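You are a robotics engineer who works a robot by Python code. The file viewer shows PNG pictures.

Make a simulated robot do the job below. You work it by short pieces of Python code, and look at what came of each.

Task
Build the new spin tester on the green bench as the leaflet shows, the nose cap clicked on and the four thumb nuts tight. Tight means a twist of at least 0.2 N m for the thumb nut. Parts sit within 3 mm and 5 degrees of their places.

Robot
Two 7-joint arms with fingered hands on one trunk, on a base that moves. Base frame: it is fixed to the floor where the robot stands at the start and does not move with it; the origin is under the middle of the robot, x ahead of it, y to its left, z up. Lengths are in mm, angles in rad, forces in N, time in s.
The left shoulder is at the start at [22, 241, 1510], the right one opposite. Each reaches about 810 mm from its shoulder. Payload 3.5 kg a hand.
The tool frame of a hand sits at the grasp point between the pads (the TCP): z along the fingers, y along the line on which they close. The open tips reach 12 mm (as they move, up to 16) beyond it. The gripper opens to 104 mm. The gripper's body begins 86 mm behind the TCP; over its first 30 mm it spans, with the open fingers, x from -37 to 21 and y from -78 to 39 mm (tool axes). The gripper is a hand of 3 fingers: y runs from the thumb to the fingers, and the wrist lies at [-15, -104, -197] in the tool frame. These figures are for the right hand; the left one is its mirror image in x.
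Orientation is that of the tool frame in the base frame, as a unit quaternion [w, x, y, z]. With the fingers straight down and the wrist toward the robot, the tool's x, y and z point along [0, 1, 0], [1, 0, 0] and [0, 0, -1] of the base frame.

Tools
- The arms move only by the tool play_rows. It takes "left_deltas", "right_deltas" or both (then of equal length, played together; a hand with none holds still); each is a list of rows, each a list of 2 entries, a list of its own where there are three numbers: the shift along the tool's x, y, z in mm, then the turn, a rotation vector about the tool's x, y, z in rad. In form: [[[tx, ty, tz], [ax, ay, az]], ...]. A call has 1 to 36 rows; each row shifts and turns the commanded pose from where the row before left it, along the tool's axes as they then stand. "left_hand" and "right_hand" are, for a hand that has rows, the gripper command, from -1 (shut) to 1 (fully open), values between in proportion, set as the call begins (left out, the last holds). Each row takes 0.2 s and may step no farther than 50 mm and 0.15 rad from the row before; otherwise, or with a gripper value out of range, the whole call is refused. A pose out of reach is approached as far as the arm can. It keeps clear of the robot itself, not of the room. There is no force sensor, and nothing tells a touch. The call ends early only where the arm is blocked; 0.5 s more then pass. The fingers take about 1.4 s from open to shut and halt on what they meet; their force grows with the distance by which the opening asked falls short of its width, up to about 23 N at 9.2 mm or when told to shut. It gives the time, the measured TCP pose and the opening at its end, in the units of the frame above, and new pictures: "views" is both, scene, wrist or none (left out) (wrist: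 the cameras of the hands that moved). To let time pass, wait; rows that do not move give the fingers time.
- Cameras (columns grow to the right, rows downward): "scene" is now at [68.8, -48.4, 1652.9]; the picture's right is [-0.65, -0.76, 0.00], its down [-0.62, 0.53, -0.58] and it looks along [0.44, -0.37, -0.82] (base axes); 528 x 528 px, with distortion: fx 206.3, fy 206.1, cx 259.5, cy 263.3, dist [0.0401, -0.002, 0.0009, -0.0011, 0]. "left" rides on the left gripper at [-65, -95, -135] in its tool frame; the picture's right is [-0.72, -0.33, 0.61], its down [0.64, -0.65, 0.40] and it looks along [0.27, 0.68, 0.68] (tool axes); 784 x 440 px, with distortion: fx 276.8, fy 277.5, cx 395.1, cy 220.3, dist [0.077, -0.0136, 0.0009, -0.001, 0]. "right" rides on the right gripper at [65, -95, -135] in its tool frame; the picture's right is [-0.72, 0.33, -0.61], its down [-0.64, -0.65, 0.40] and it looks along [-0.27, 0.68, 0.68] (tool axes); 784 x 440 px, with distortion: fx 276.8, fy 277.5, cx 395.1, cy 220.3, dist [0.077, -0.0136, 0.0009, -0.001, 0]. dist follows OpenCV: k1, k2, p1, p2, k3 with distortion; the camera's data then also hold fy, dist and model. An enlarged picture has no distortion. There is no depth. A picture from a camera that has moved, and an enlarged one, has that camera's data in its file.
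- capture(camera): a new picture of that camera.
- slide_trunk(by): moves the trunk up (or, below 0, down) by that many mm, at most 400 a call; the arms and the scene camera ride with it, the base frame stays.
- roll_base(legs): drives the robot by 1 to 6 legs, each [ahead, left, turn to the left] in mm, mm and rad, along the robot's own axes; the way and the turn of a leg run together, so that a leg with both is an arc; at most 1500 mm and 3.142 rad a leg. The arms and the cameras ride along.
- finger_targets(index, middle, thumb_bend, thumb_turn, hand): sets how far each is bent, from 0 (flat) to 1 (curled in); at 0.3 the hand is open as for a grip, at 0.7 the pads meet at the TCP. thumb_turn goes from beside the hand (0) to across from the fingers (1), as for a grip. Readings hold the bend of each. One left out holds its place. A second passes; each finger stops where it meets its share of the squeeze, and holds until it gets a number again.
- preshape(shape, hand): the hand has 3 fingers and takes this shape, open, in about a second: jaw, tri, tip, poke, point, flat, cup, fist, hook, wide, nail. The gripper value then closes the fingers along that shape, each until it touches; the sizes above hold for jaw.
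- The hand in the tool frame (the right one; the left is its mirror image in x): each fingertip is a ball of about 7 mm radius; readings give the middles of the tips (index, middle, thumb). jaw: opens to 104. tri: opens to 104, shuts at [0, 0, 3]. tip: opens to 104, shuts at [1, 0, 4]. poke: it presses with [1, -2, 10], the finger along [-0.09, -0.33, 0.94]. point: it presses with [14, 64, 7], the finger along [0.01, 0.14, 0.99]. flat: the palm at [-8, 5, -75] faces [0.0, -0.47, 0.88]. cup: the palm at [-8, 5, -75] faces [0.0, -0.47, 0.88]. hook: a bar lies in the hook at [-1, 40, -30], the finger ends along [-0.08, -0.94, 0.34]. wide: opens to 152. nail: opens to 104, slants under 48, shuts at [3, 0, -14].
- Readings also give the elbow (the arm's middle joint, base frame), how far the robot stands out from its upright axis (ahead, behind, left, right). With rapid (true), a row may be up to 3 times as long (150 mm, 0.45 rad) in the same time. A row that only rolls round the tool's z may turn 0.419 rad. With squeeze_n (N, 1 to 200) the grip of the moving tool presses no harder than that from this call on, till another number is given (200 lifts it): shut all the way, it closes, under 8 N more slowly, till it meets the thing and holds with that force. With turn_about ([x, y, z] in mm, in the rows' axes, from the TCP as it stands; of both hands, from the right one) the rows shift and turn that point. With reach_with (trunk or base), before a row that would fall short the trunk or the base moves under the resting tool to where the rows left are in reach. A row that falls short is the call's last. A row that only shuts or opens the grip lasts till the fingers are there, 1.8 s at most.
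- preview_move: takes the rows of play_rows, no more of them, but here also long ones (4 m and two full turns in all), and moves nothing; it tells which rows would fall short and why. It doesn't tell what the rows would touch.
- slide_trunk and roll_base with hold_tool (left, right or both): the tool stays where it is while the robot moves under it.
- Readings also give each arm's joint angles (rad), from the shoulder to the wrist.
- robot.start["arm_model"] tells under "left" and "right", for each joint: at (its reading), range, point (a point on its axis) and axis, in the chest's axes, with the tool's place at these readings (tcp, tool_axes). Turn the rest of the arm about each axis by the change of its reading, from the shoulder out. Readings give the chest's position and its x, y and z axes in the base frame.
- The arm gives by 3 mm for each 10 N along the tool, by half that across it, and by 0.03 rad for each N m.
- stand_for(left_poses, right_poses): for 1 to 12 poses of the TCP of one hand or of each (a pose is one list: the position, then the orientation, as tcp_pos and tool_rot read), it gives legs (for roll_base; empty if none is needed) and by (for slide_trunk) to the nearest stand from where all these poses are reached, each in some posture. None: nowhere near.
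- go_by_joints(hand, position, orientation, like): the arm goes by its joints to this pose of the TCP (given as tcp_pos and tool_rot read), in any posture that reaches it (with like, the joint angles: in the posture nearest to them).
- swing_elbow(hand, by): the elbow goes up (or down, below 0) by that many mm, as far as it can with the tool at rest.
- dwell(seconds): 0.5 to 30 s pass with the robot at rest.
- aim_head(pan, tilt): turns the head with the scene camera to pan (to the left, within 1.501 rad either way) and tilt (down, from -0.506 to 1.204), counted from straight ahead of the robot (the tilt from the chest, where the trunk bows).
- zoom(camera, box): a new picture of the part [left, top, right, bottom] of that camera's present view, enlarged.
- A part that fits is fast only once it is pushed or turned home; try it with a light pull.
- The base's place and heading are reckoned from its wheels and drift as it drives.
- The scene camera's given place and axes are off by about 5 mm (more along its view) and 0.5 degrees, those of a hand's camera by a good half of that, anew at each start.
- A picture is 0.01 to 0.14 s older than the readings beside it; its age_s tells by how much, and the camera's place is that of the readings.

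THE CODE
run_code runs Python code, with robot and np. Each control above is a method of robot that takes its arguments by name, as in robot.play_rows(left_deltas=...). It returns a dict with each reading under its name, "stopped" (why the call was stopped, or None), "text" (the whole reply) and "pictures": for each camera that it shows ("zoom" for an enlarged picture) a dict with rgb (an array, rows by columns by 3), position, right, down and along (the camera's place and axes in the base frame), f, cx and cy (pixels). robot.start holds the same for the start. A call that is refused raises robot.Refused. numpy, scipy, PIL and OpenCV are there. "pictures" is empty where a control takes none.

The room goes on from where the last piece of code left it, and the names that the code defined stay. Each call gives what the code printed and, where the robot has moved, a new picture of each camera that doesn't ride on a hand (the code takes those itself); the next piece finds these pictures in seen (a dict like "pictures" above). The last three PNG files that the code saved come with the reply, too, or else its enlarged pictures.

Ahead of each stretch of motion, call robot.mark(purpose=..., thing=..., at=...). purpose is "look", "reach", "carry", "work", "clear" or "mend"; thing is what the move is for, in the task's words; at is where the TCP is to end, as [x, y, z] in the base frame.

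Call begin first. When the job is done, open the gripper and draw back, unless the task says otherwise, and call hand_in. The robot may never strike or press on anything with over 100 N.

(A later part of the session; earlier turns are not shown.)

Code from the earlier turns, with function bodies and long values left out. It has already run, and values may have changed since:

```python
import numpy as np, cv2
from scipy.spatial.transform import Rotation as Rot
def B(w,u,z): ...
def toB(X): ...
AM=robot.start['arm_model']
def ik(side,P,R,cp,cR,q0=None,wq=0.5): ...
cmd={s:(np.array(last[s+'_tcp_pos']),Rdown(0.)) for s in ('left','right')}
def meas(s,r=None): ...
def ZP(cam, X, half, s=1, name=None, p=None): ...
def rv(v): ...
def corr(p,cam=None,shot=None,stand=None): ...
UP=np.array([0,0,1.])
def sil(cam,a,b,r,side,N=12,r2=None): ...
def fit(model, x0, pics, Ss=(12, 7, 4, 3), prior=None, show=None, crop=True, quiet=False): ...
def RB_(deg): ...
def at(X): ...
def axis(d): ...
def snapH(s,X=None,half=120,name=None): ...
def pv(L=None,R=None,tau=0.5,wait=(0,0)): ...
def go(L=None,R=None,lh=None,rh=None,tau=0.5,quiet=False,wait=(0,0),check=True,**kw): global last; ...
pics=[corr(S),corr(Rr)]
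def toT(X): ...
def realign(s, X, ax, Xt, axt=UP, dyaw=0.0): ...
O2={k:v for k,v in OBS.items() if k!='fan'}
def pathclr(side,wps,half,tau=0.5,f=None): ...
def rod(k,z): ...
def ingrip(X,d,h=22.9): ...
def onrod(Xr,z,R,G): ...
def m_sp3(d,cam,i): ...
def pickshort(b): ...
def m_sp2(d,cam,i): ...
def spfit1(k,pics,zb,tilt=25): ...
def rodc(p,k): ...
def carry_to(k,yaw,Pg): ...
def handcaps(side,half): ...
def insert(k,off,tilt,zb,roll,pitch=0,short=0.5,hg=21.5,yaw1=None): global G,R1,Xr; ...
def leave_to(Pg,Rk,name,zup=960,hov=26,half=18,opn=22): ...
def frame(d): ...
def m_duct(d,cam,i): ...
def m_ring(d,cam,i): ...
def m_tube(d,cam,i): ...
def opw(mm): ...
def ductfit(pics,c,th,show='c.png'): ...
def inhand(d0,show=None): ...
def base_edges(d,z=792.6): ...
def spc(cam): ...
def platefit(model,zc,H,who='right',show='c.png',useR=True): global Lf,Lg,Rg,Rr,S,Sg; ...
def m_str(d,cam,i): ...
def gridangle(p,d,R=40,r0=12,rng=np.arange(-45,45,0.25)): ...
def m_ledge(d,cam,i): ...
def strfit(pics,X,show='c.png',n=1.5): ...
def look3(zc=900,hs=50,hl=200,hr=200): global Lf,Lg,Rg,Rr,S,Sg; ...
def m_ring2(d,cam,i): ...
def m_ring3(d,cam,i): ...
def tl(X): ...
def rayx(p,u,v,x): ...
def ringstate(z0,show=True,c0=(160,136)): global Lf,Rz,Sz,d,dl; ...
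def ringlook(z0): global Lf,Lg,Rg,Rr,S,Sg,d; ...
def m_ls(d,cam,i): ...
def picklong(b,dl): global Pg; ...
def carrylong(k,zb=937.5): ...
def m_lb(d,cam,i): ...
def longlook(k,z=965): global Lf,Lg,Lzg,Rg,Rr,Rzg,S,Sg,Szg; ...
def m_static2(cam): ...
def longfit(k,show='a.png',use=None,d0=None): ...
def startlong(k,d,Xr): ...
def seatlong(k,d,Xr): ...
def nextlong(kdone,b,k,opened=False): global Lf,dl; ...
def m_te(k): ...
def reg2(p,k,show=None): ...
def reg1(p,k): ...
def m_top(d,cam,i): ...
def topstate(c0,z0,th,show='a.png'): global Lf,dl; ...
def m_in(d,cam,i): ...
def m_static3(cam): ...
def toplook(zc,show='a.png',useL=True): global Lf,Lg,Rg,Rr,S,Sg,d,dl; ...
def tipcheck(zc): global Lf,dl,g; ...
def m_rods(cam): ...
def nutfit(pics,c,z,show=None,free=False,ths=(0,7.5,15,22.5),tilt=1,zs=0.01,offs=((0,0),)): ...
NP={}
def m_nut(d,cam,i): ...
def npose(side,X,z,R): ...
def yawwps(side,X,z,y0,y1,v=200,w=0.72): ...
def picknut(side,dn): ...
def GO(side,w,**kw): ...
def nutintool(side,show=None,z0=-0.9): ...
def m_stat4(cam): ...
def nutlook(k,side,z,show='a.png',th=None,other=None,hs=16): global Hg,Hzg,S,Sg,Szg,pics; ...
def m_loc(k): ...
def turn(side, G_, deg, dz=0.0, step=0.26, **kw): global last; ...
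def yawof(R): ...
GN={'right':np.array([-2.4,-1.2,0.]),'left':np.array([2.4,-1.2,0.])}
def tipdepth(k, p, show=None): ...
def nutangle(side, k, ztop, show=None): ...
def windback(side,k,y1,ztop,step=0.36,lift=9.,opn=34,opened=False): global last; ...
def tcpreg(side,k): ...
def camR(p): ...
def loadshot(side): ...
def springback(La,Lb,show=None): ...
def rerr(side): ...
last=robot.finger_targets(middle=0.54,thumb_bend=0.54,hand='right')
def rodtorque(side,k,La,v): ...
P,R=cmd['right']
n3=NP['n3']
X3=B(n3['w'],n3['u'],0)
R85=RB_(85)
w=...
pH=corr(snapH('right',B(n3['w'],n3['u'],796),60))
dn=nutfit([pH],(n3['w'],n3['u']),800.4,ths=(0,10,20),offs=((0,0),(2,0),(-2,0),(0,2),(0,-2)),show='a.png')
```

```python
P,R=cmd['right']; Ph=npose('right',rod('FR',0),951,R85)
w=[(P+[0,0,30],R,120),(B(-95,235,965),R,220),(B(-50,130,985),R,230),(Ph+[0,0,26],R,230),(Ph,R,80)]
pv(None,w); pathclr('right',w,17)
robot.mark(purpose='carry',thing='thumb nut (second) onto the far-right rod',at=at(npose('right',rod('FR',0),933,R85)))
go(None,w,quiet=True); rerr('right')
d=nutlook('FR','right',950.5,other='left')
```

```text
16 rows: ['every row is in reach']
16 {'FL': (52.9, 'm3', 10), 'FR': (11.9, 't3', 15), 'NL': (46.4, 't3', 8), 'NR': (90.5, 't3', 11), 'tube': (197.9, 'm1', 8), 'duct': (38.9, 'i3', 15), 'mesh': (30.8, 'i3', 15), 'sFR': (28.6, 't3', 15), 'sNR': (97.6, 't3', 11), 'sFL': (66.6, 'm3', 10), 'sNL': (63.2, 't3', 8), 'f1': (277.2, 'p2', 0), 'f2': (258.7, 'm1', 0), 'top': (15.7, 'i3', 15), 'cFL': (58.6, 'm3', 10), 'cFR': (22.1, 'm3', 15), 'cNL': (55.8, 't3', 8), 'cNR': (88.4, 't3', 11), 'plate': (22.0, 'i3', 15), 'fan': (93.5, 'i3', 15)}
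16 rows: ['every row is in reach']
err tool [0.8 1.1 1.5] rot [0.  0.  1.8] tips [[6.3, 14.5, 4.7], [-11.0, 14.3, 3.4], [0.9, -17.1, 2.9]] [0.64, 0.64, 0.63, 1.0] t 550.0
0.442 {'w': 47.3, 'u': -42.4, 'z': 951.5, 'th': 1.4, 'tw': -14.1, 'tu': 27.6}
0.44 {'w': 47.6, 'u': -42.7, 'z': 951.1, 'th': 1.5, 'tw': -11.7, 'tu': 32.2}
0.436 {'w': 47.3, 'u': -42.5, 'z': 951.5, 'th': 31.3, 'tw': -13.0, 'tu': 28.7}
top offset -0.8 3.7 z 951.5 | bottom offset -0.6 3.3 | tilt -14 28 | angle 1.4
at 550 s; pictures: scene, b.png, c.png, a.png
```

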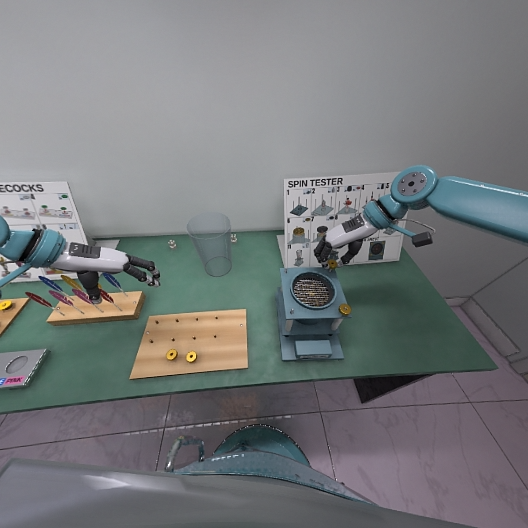

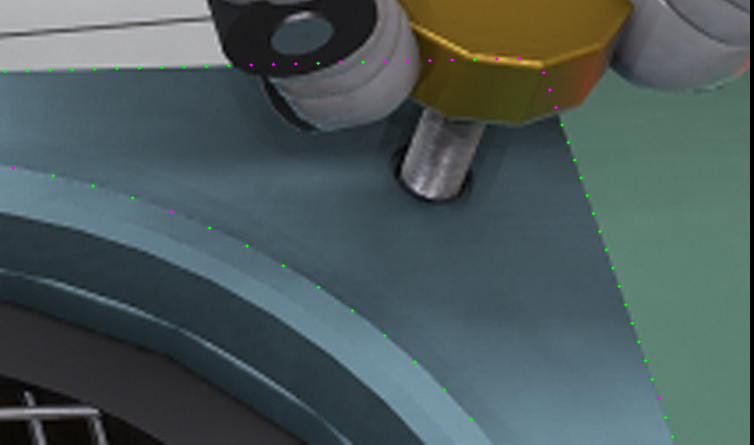

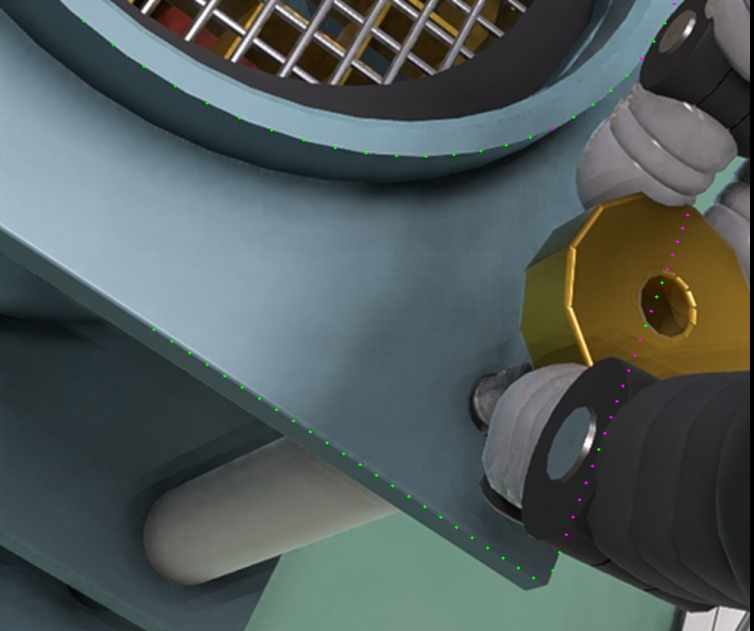

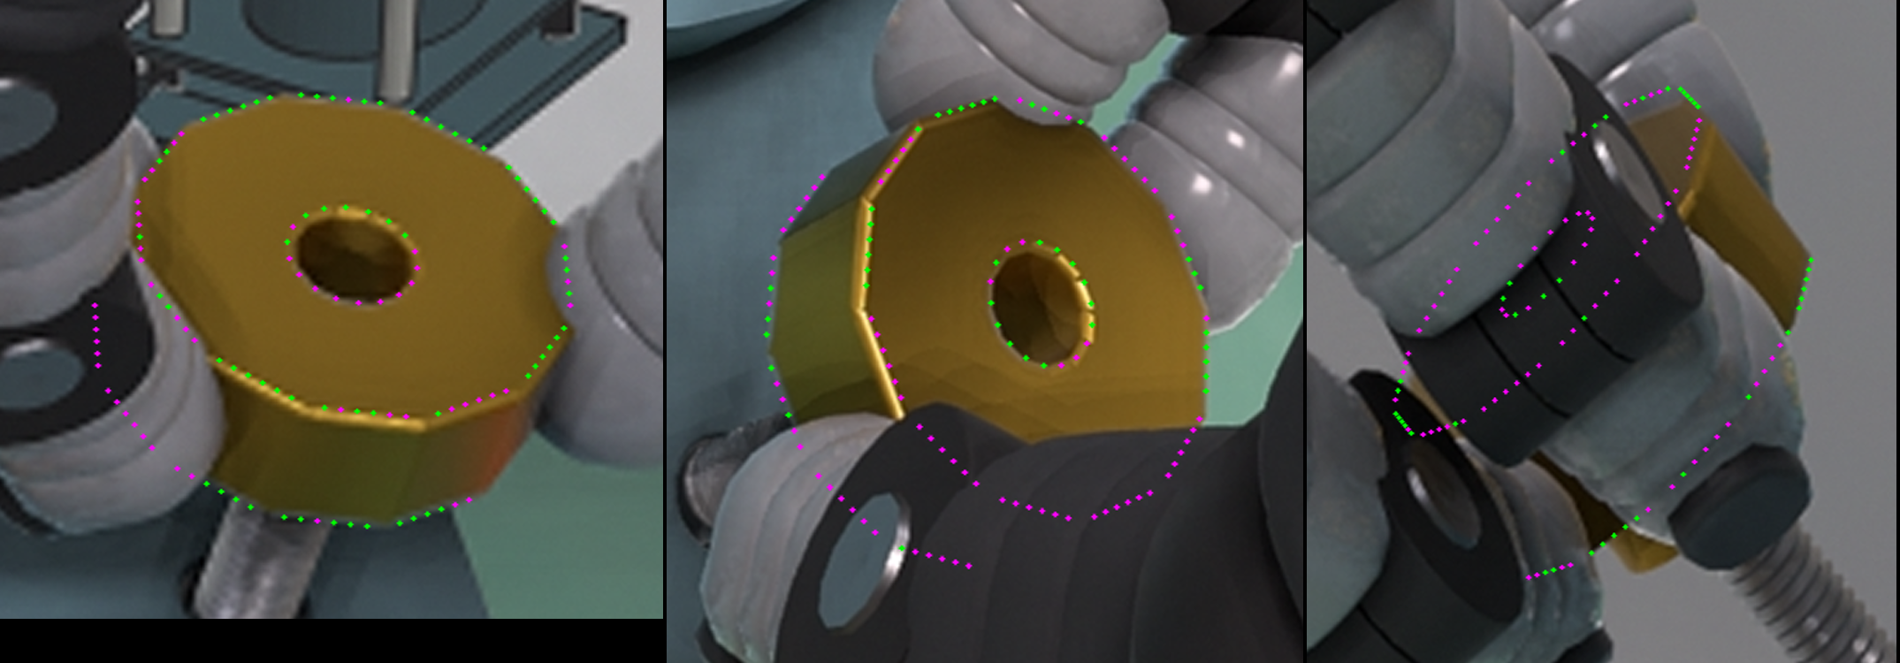

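```python
c=toB(rod('FR',0))
d2=nutfit(pics[:2],(d['w'],d['u']),d['z'],zs=3,tilt=30,ths=(d['th'],),offs=((0,0),(1,0),(-1,0),(0,1),(0,-1)))
print('top offset',d2['w']-c[0],d2['u']-c[1])
def m_rodtop(d,cam,i): return [sil(cam,B(d['w'],d['u'],917.5),B(d['w'],d['u'],926),2.95,s,12) for s in (-1,1)]
e=fit(m_rodtop,dict(w=c[0],u=c[1]),[pics[0],pics[2]],Ss=(20,12,7,4,3),show='a.png'); print(e['w']-c[0],e['u']-c[1])
print(toB(meas('right')[0]+meas('right')[1]@GN['right'])-c)
```

```text
0.556 {'w': 47.6, 'u': -42.7, 'z': 951.1, 'th': 1.2, 'tw': -11.7, 'tu': 31.3}
0.556 {'w': 47.6, 'u': -42.7, 'z': 951.1, 'th': 1.2, 'tw': -11.7, 'tu': 31.4}
0.552 {'w': 47.6, 'u': -42.7, 'z': 951.1, 'th': 1.2, 'tw': -11.7, 'tu': 31.4}
top offset -0.4458660028675041 3.4962762651502715
{'w': (48.59, 0.03), 'u': (-45.36, 0.04)} inl 35 / 48
0.5107002253209743 0.7859003026308287
[ -0.8   0.7 949.5]
at 550 s; pictures: a.png
```

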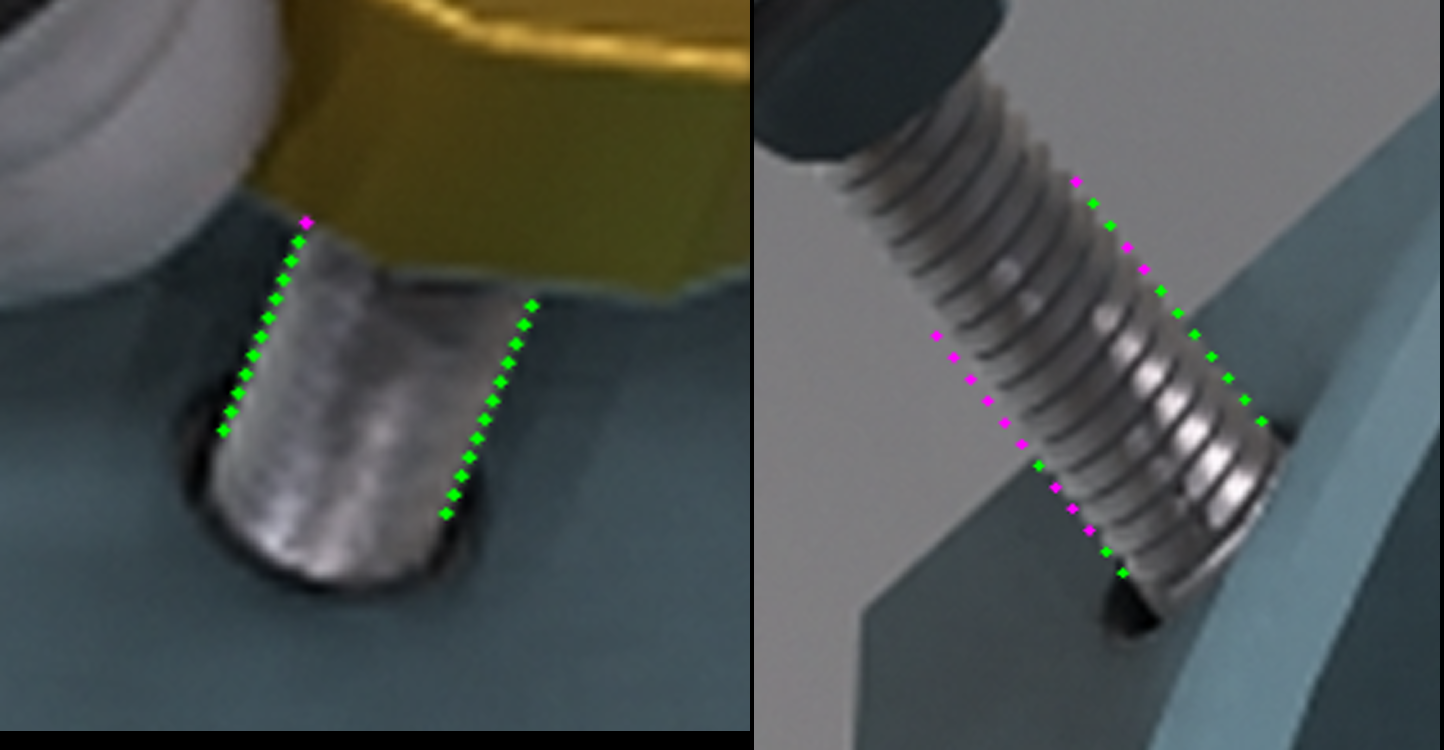

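```python
RT={'FR':B(e['w'],e['u'],0)}
X=B(d2['w'],d2['u'],d2['z'])-axis(d2)*14; ax=axis(d2); ax=ax*0.6+np.array(UP)*0.4; ax/=np.linalg.norm(ax)
Pn,Rn=realign('right',X,ax,np.r_[RT['FR'][:2],X[2]-3])
go(None,[(Pn,Rn,20)],tau=0.2,quiet=True); rerr('right')
d=nutlook('FR','right',948,th=d2['th'])
print('bottom to the rod',toB(B(d['w'],d['u'],d['z'])-axis(d)*14)[:2]-toB(RT['FR'])[:2])
```

```text
3 rows: ['every row is in reach']
err tool [1.3 1.2 0.7] rot [0.8 0.7 3.8] tips [[6.3, 14.5, 4.7], [-11.0, 14.3, 3.4], [0.9, -17.1, 2.9]] [0.64, 0.64, 0.63, 1.0] t 550.9
0.538 {'w': 48.2, 'u': -44.6, 'z': 947.3, 'th': 1.0, 'tw': -10.3, 'tu': 8.2}
0.538 {'w': 48.2, 'u': -44.6, 'z': 947.3, 'th': 1.0, 'tw': -10.5, 'tu': 8.2}
0.537 {'w': 48.2, 'u': -44.6, 'z': 947.3, 'th': 1.0, 'tw': -10.1, 'tu': 8.4}
top offset 0.1 1.5 z 947.3 | bottom offset 0.2 1.4 | tilt -10 8 | angle 1.0
bottom to the rod [-0.3  0.6]
at 551 s; pictures: scene, b.png, c.png, a.png
```

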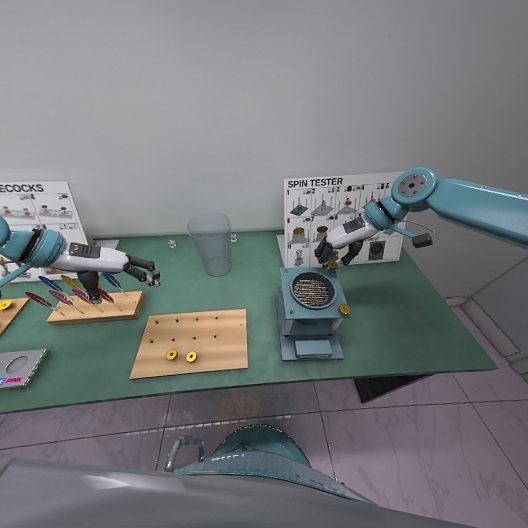

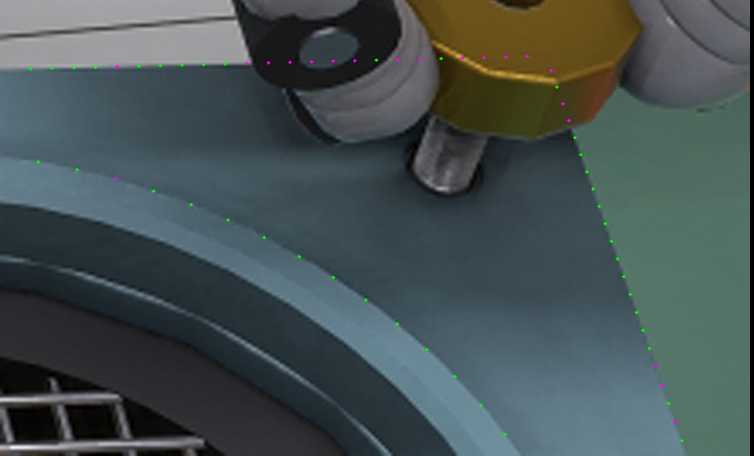

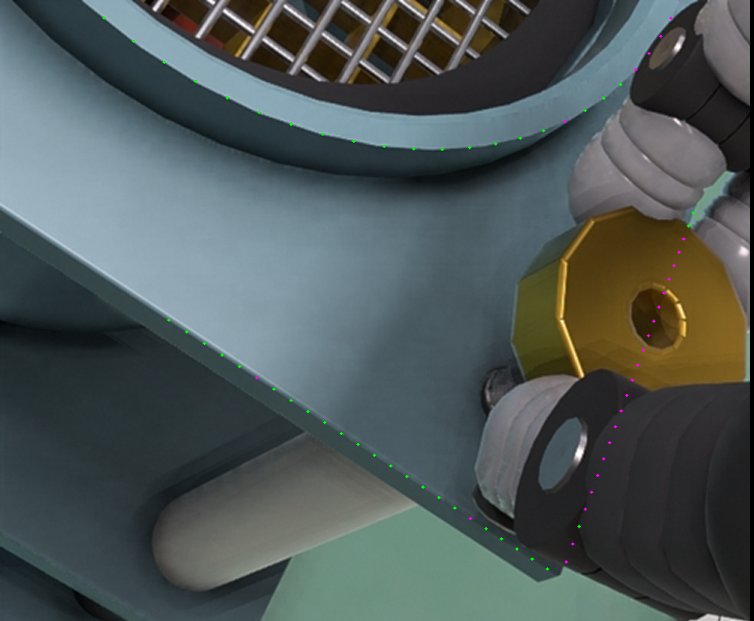

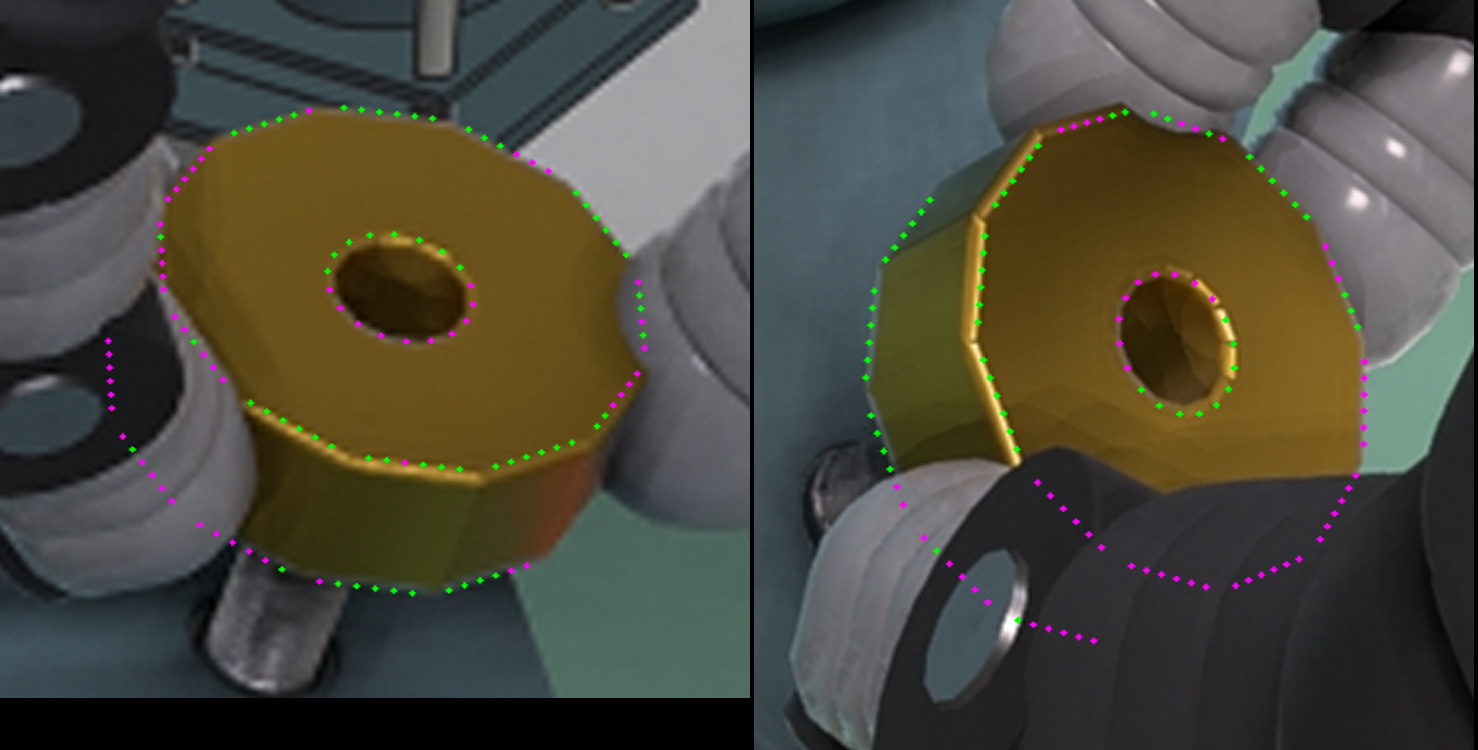

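```python
P,R=cmd['right']; dl=B(0.3,-0.6,0)-B(0,0,0)
go(None,[(P+dl+[0,0,-2],R,15),(P+dl+[0,0,-14],R,20)],tau=0.2,quiet=True); rerr('right')
a0=nutangle('right','FR',934.4,show='a.png')
print(cmd['right'][0],meas('right')[0])
```

```text
5 rows: ['every row is in reach']
err tool [ 0.4  1.3 -0.4] rot [0.8 0.7 3.8] tips [[7.2, 15.1, 4.3], [-11.0, 15.4, 4.7], [-0.7, -17.0, 3.4]] [0.64, 0.63, 0.63, 1.0] t 552.3
nut angle 4.6 (score 0.42), to hand 9.4, tip depth 1.84 (score 0.76), seen offset 0.9 -0.9
[ 516.5 -749.4  934. ] [ 516.6 -748.1  934.4]
at 552 s; pictures: scene, a.png
```

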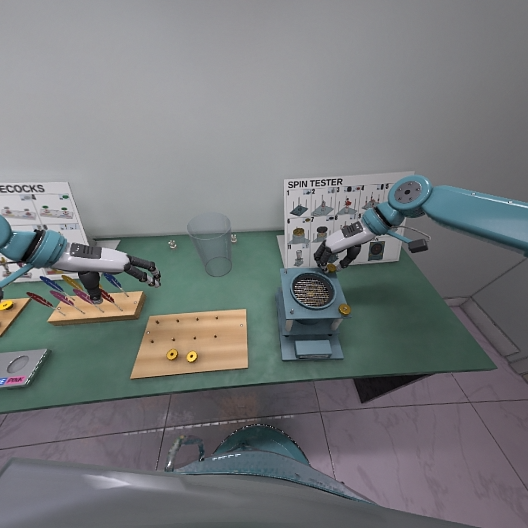

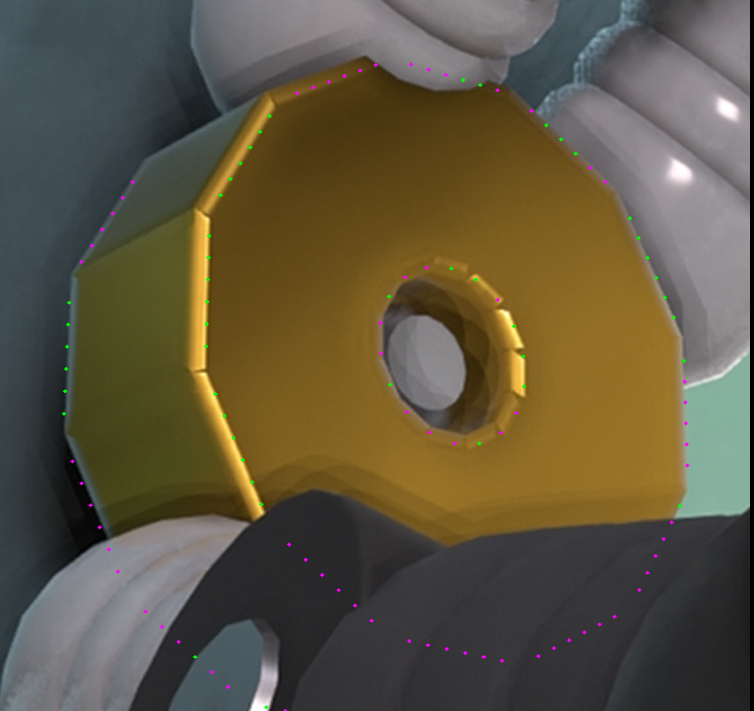

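```python
def roll_rows(side,G_,ang,C1=None,Cmid=None,step=0.38,lead=0):
    # rows about the vertical through the point G_ (tool); ang>0 clockwise. The slow first rows level the hand and go to Cmid, the slow last ones go to C1
    P,R=cmd[side]; C=P+R@G_; Cmid=C if Cmid is None else Cmid; C1=Cmid if C1 is None else C1
    sg=np.sign(ang); am=abs(ang)-2*(0.06+0.135); assert am>0
    n=int(np.ceil(am/step)); w=np.ones(n)
    if n>2: w[0]=w[-1]=0.75
    w*=am/w.sum()
    if w.max()>0.41: n+=1; w=np.ones(n); w[0]=w[-1]=0.75; w*=am/w.sum()
    An=sg*np.array([0.06,0.135]+list(w)+[0.135,0.06]); Cs=[(C+Cmid)/2]+[Cmid]*(n+1)+[(Cmid+C1)/2,C1]
    R0=RB_(yawof(R)); tl=Rot.from_matrix(R0.T@R).as_rotvec(); rows=[[[0,0,0],[0,0,0]]]*lead; Cp,Rp=C,R; acc=0
    for i,(an,Ci) in enumerate(zip(An,Cs)):
        acc+=an; Ri=R0@rv([0,0,acc])@rv(tl*(0.5 if i==0 else 0))
        if 2<=i<n+2: rows.append([[0,0,0],[0,0,float(an)]])
        else: rows.append([[float(x) for x in Rp.T@(Ci-Cp)],[float(x) for x in Rot.from_matrix(Rp.T@Ri).as_rotvec()]])
        Cp,Rp=Ci,Ri
    return rows,(Cp-Rp@G_,Rp)
def playroll(side,G_,rows,end,dry=False,**kw):
    global last
    ta=[float(x) for x in G_]; t_=robot.preview_move(**{side+'_deltas':rows},turn_about=ta)['text']
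    if dry: return t_
    assert 'every row is in reach' in t_,t_
    r=robot.play_rows(**{side+'_deltas':rows},turn_about=ta,**kw); last=r
    if r['stopped']: print('!!!',r['text']); raise RuntimeError('stopped')
    cmd[side]=end; print('yaw %.0f'%yawof(end[1]),end=' '); rerr(side)
P,R=cmd['right']; Gn=R.T@(np.r_[RT['FR'][:2],P[2]]-meas('right')[0]*[1,1,0]-[0,0,P[2]]); print('rod in tool',Gn.round(1))
for deg in (140,150,160,170,180):
    rows,end=roll_rows('right',GN['right'],np.radians(deg)); print(deg,playroll('right',GN['right'],rows,end,dry=True).split('\n')[0][:200])
print([l for l in last['text'].split('\n') if 'allow' in l or 'joint angles' in l])
tcpreg('right','FR')
```

```text
rod in tool [-1.9  1.8  0. ]
140 every row is in reach
150 every row is in reach
160 every row is in reach
170 every row is in reach
180 every row is in reach
['left_joint angles: [1.576, 1.557, -1.623, 2.093, 1.871, -0.883, -0.672]', 'right_joint angles: [1.55, 0.644, -1.611, 1.309, 2.11, -1.107, -1.182]', "right joints allow a turn about the tool's z of: [0.698, -1.745]"]
cmd z 934.0, measured z 934.4, by the plate z 935.4; grip point off the rod [ 0.5 -0.9]
at 552 s; pictures: scene, 2051_zoom.png
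```

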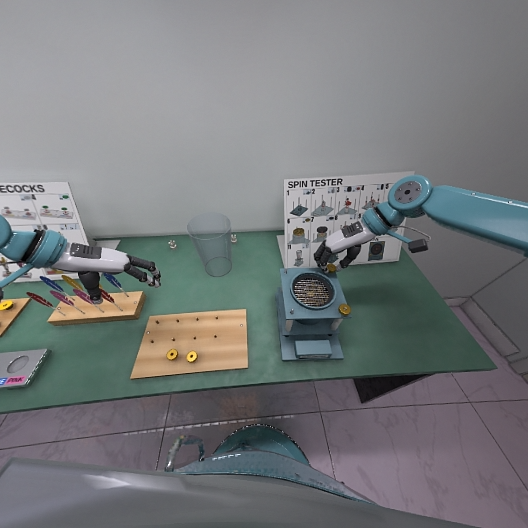

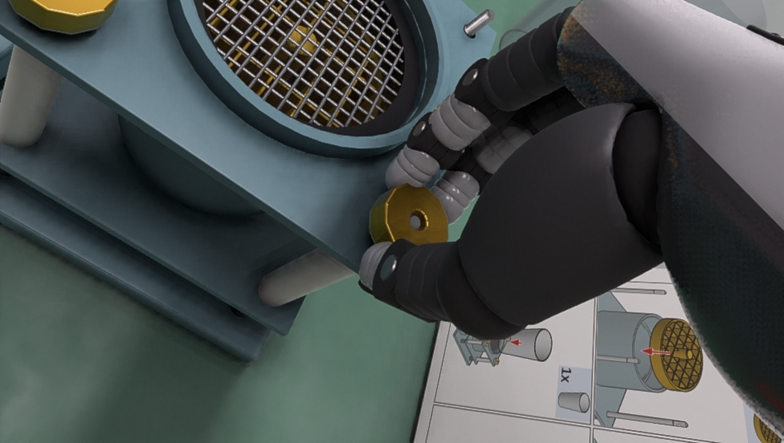

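```python
for deg in (190,200,210,230):
    rows,end=roll_rows('right',GN['right'],np.radians(deg)); print(deg,playroll('right',GN['right'],rows,end,dry=True)[:500].replace('\n',' | '))
print([ (round(j['range'][0],2),round(j['range'][1],2)) for j in robot.start['arm_model']['right']['joints']] if 'joints' in robot.start['arm_model']['right'] else robot.start['arm_model']['right'].keys())
```

```text
190 every row is in reach | right fingertips at the last pose, as now bent (base frame): [[517.0, -769.0, 929.0], [501.0, -760.0, 929.0], [528.0, -738.0, 930.0]]
200 every row is in reach | right fingertips at the last pose, as now bent (base frame): [[514.0, -768.0, 929.0], [500.0, -757.0, 929.0], [530.0, -740.0, 930.0]]
210 every row is in reach | right fingertips at the last pose, as now bent (base frame): [[511.0, -767.0, 929.0], [499.0, -754.0, 929.0], [532.0, -742.0, 930.0]]
230 every row is in reach | right fingertips at the last pose, as now bent (base frame): [[505.0, -764.0, 929.0], [499.0, -747.0, 929.0], [533.0, -747.0, 930.0]]
dict_keys(['at', 'range', 'point', 'axis', 'slides', 'tcp', 'tool_axes'])
at 552 s; pictures: scene
```

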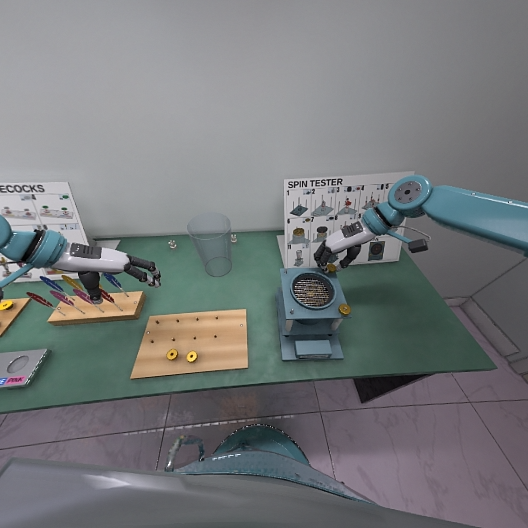

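```python
print(np.array(AM['right']['range']).round(2).tolist())
cp=np.array(last['chest position']); cR=np.array(last['chest axes']).T
q=np.array(last['right_joint angles'])
for y in range(85,-126,-15):
    q,e_=ik('right',npose('right',rod('FR',0),932,RB_(y)),RB_(y),cp,cR,q0=q); print(y,q.round(2),round(e_,1))
```

```text
[[-1.15, 2.97], [-0.4, 2.57], [-2.57, 2.57], [0.03, 2.51], [-2.86, 2.86], [-2.01, 2.01], [-3.0, 3.0]]
85 [ 1.6  0.6 -1.6  1.3  2.1 -1.1 -1.2] 0.0
70 [ 1.6  0.7 -1.7  1.5  2.  -0.9 -0.8] 0.0
55 [ 1.6  0.8 -1.8  1.6  1.8 -0.7 -0.4] 0.0
40 [ 1.6  0.8 -1.8  1.8  1.4 -0.7  0.1] 0.0
25 [ 1.6  0.8 -1.7  1.9  1.1 -0.8  0.6] 0.0
10 [ 1.6  0.8 -1.7  1.9  0.9 -1.   1. ] 0.0
-5 [ 1.6  0.7 -1.7  1.9  0.8 -1.2  1.3] 0.0
-20 [ 1.5  0.6 -1.6  1.9  0.7 -1.4  1.6] 0.0
-35 [ 1.5  0.5 -1.6  1.9  0.8 -1.6  1.8] 0.0
-50 [ 1.5  0.5 -1.6  1.8  0.8 -1.8  2. ] 0.0
-65 [ 1.5  0.4 -1.6  1.6  0.8 -1.9  2.1] 0.0
-80 [ 1.5  0.3 -1.6  1.5  1.  -2.   2.4] 0.0
-95 [ 1.6  0.2 -1.7  1.3  1.2 -2.   2.6] 0.0
-110 [ 1.6  0.1 -1.8  1.1  1.4 -2.   2.7] 0.0
-125 [ 1.6  0.1 -1.8  1.   1.5 -2.   2.9] 0.0
at 552 s; pictures: none, as the robot has not moved
```

```python
robot.mark(purpose='work',thing='thumb nut (far right): screw down',at=at(cmd['right'][0]))
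P,R=cmd['right']; Gc=np.array([-2.2,0.0,0]); C=P+R@Gc
rows,end=roll_rows('right',Gc,np.radians(180),Cmid=C+[0,0,-0.7],C1=C+[0,0,-1.0]); playroll('right',Gc,rows,end,squeeze_n=12)
a1=nutangle('right','FR',934.0,show='a.png'); tcpreg('right','FR'); print(last['right_joint angles'],last['chest position'])
```

```text
yaw -95 err tool [-1.8 -1.6 -0.9] rot [-2.   0.4  1.9] tips [[6.2, 13.2, 3.8], [-11.4, 14.8, 3.0], [1.1, -17.6, 3.2]] [0.66, 0.65, 0.63, 1.0] t 555.4
nut angle 3.1 (score 0.42), to hand 8.0, tip depth 1.33 (score 0.69), seen offset -1.1 -0.6
cmd z 933.0, measured z 933.9, by the plate z 931.2; grip point off the rod [-2.6 -0.2]
[1.676, 0.201, -1.82, 1.339, 1.288, -1.885, 2.604] [148.3, -406.2, 1211.9]
at 555 s; pictures: scene, a.png
```

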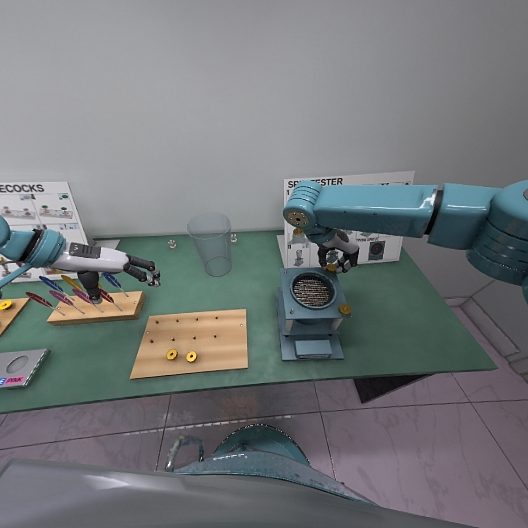

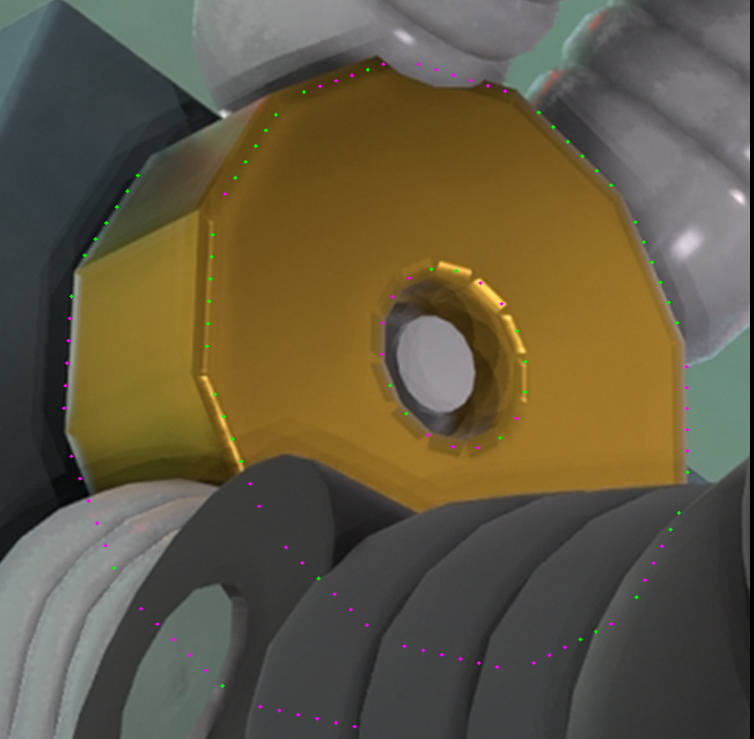

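```python
CC={'FR':cmd['right'][0]+cmd['right'][1]@Gc}
def back(side,k,y0,z,G_,opn=32,lift=8.,Goff=None):
    P,R=cmd[side]; C=P+R@G_; a=np.radians((y0-yawof(R))%360); Ct=np.r_[CC[k][:2],z]
    if Goff is not None: Ct=Ct+RB_(y0)@(G_-Goff)
    rows,end=roll_rows(side,G_,-a,Cmid=np.r_[CC[k][:2],C[2]+lift],C1=Ct,lead=1); playroll(side,G_,rows,end,**{side+'_hand':opw(opn)})
def stroke(side,k,deg,G_,sq=12,dz=0.4):
    P,R=cmd[side]; C=P+R@G_
    rows,end=roll_rows(side,G_,np.radians(deg),C1=C-[0,0,dz],lead=1); playroll(side,G_,rows,end,squeeze_n=sq,**{side+'_hand':-1})
back('right','FR',92,932.2,Gc)
a0=nutangle('right','FR',933.8); tcpreg('right','FR')
q=ZP('right',rod('FR',922),90,2,name='b.png')
stroke('right','FR',190,Gc)
a1=nutangle('right','FR',933.3,show='a.png')
```

```text
yaw 92 err tool [0.9 1.4 0.3] rot [ 2.  -0.2  1. ] tips [[5.8, 22.9, 3.2], [-10.5, 23.8, 3.6], [0.2, -23.7, 3.3]] [0.58, 0.58, 0.58, 1.0] t 559.5
nut angle 3.9 (score 0.53), to hand 1.9, tip depth 1.34 (score 0.72), seen offset -0.7 1.0
cmd z 932.2, measured z 931.9, by the plate z 932.1; grip point off the rod [ 0.7 -2. ]
yaw -98 err tool [-2.1 -2.2  0.9] rot [ 1.1 -4.3  3.2] tips [[6.2, 14.6, 2.8], [-11.3, 15.8, 4.3], [-1.1, -16.9, 2.7]] [0.65, 0.63, 0.64, 1.0] t 563.2
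nut angle 1.7 (score 0.42), to hand 9.5, tip depth 0.44 (score 0.38), seen offset -1.0 0.5
at 563 s; pictures: scene, b.png, a.png
```

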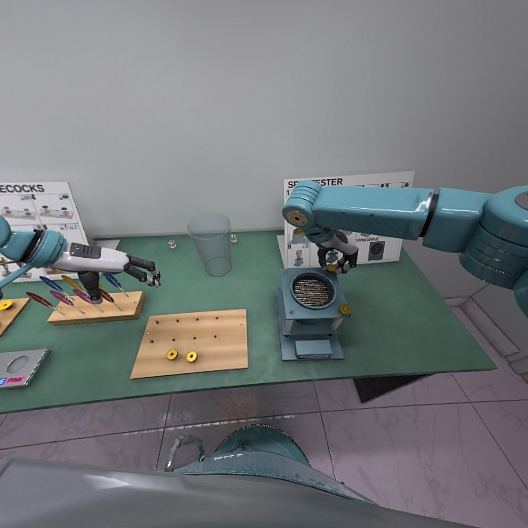

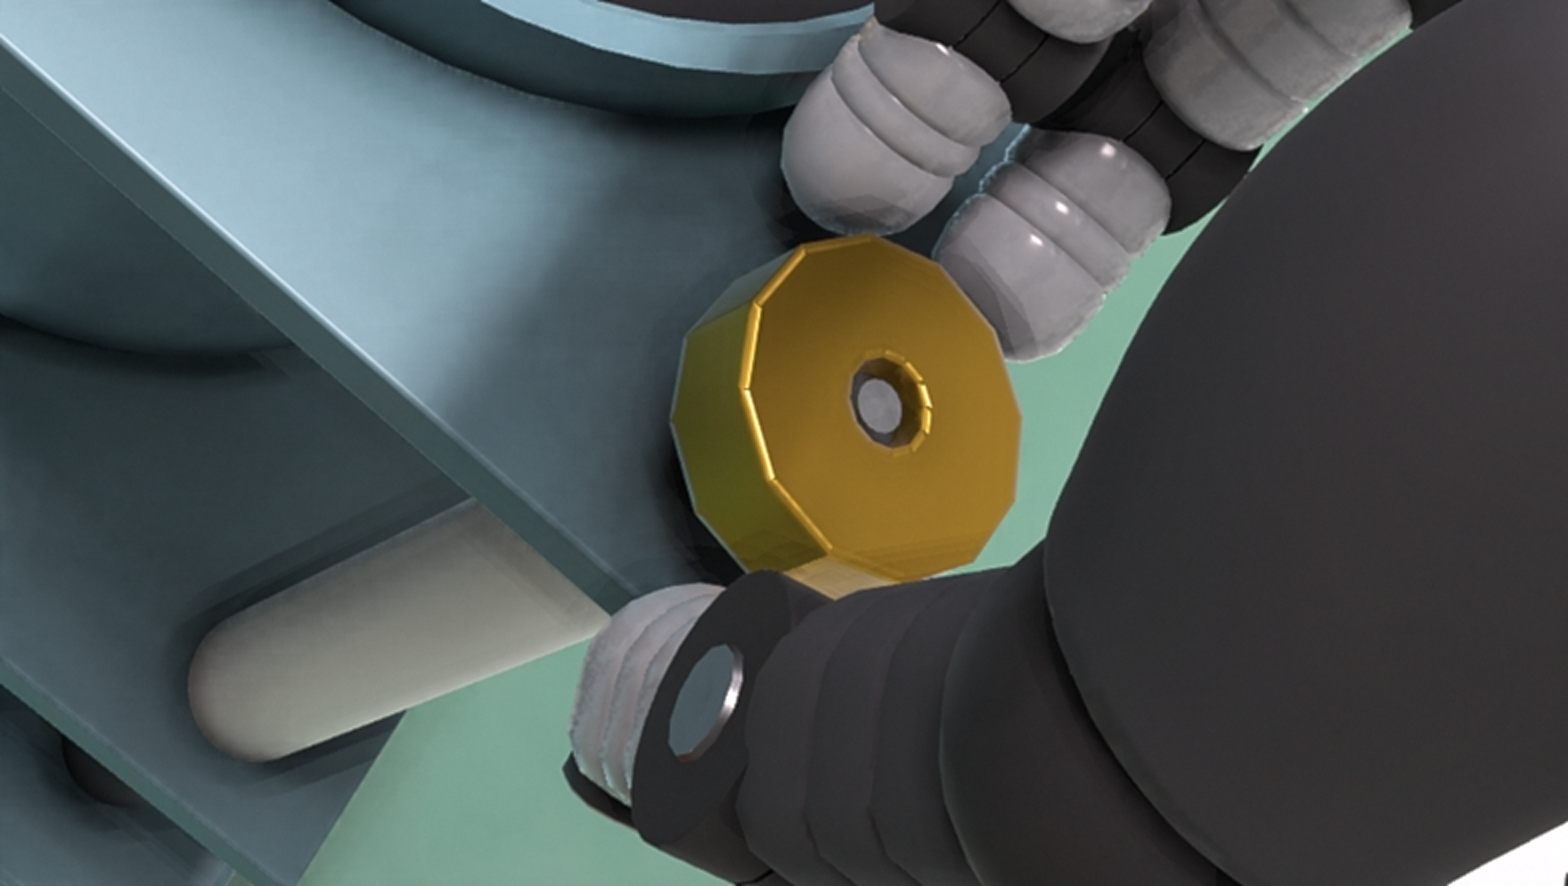

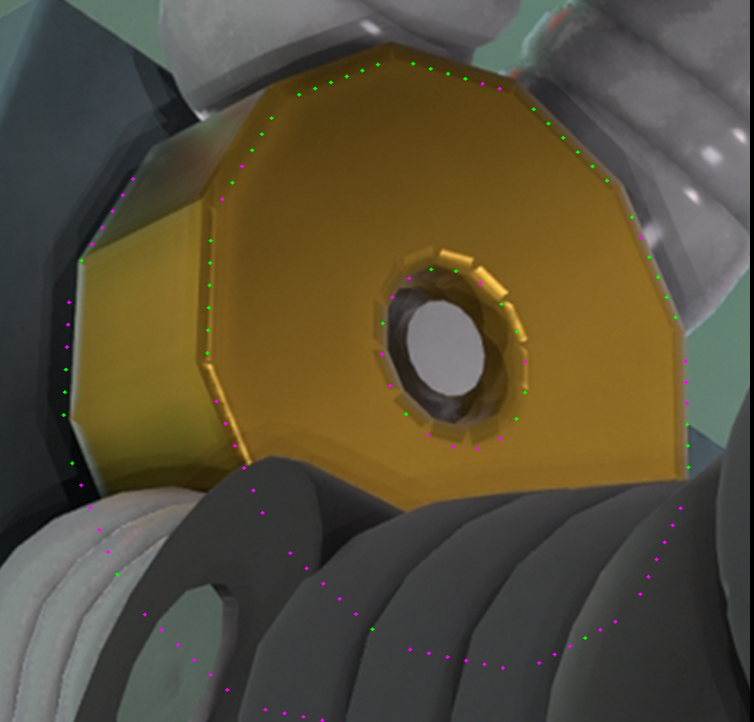

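```python
tot=362
for i in range(4):
    top=934.3-tot/360
    back('right','FR',92,max(929.4,top-1.5),Gc)
    a0=nutangle('right','FR',top)
    stroke('right','FR',190,Gc); tot+=186
    a1=nutangle('right','FR',934.3-tot/360,show='a.png'); print('total',tot)
```

```text
yaw 92 err tool [1.6 0.4 0.3] rot [ 2.  -0.2  3.2] tips [[6.3, 21.9, 4.1], [-10.7, 23.0, 4.7], [-0.2, -24.7, 3.5]] [0.58, 0.58, 0.58, 1.0] t 567.3
nut angle 1.2 (score 0.52), to hand 29.0, tip depth 0.79 (score 0.68), seen offset -0.6 -1.0
yaw -98 err tool [-0.9 -1.5  0.3] rot [4.3 1.1 3.2] tips [[6.0, 14.2, 3.4], [-10.5, 14.4, 3.9], [-1.1, -17.1, 3.2]] [0.65, 0.63, 0.63, 1.0] t 571.3
nut angle 28.8 (score 0.46), to hand 6.6, tip depth 0.34 (score 0.65), seen offset -0.3 0.5
total 548
yaw 92 err tool [0.4 1.9 0.8] rot [ 5.5 -4.7  3.2] tips [[6.0, 22.6, 4.7], [-11.2, 22.8, 4.3], [-0.1, -24.0, 2.6]] [0.58, 0.57, 0.58, 1.0] t 575.4
nut angle 28.9 (score 0.52), to hand 26.7, tip depth 0.26 (score 0.67), seen offset -0.6 -0.7
yaw -98 err tool [-0.   0.1  0.8] rot [-1.5  2.4  3.2] tips [[5.9, 13.2, 3.2], [-11.5, 13.4, 4.6], [-0.7, -16.5, 3.4]] [0.66, 0.65, 0.63, 1.0] t 579.0
nut angle 27.6 (score 0.50), to hand 5.4, tip depth -0.25 (score 0.68), seen offset -1.8 -0.5
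total 734
yaw 92 err tool [1.5 2.  0.5] rot [ 9.7 -3.2  3.2] tips [[6.4, 23.9, 3.8], [-10.7, 22.9, 4.1], [0.3, -23.8, 2.4]] [0.58, 0.58, 0.58, 1.0] t 583.2
nut angle 28.8 (score 0.54), to hand 26.6, tip depth -0.19 (score 0.70), seen offset 0.4 -0.8
yaw -98 err tool [-2.1 -1.1 -0.5] rot [-2.8 -3.5 -0.7] tips [[6.7, 9.7, 2.5], [-10.7, 11.7, 3.3], [-1.1, -13.0, 2.0]] [0.7, 0.67, 0.64, 1.0] t 587.0
nut angle 12.9 (score 0.35), to hand 20.9, tip depth -1.26 (score 0.43), seen offset 0.4 -1.3
total 920
yaw 92 err tool [ 1.7  1.6 -0.1] rot [ 3.2 -6.5  1. ] tips [[6.2, 23.3, 4.6], [-11.1, 23.4, 4.2], [0.4, -24.5, 2.5]] [0.58, 0.58, 0.56, 1.0] t 591.2
nut angle 12.3 (score 0.52), to hand 10.3, tip depth -0.68 (score 0.74), seen offset 1.5 -0.7
yaw -98 err tool [-1.  -1.1 -0.9] rot [-2.8 -3.5 -7. ] tips [[6.3, 8.8, 2.8], [-12.0, 10.6, 4.2], [0.7, -13.4, 3.3]] [0.69, 0.67, 0.65, 1.0] t 595.2
nut angle 12.2 (score 0.39), to hand 20.6, tip depth -1.12 (score 0.73), seen offset -0.9 -0.6
total 1106
at 595 s; pictures: scene, a.png
```

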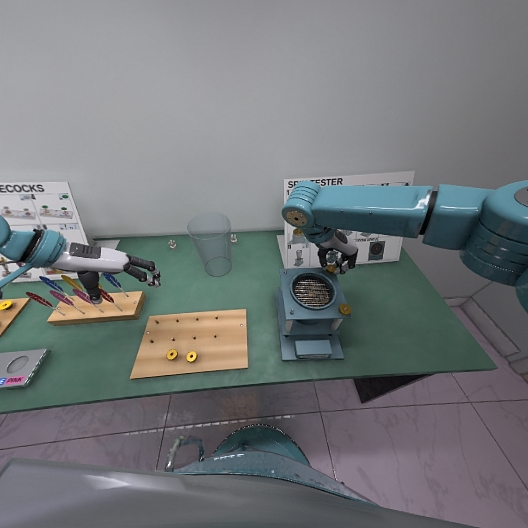

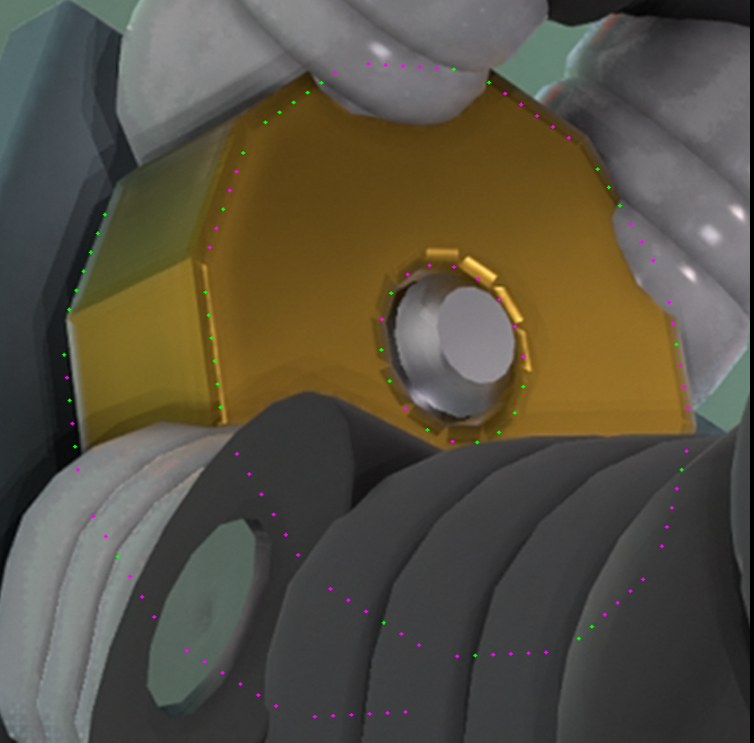

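```python
tcpreg('right','FR'); print(last['right_width'])
q=ZP('scene',rod('FR',928),16,2,name='a.png')
q=ZP('left',rod('FR',928),35,2,name='b.png')
q=ZP('right',rod('FR',925),90,2,name='c.png')
```

```text
cmd z 929.8, measured z 930.7, by the plate z 931.7; grip point off the rod [1.7 1. ]
11.0
at 595 s; pictures: a.png, b.png, c.png
```

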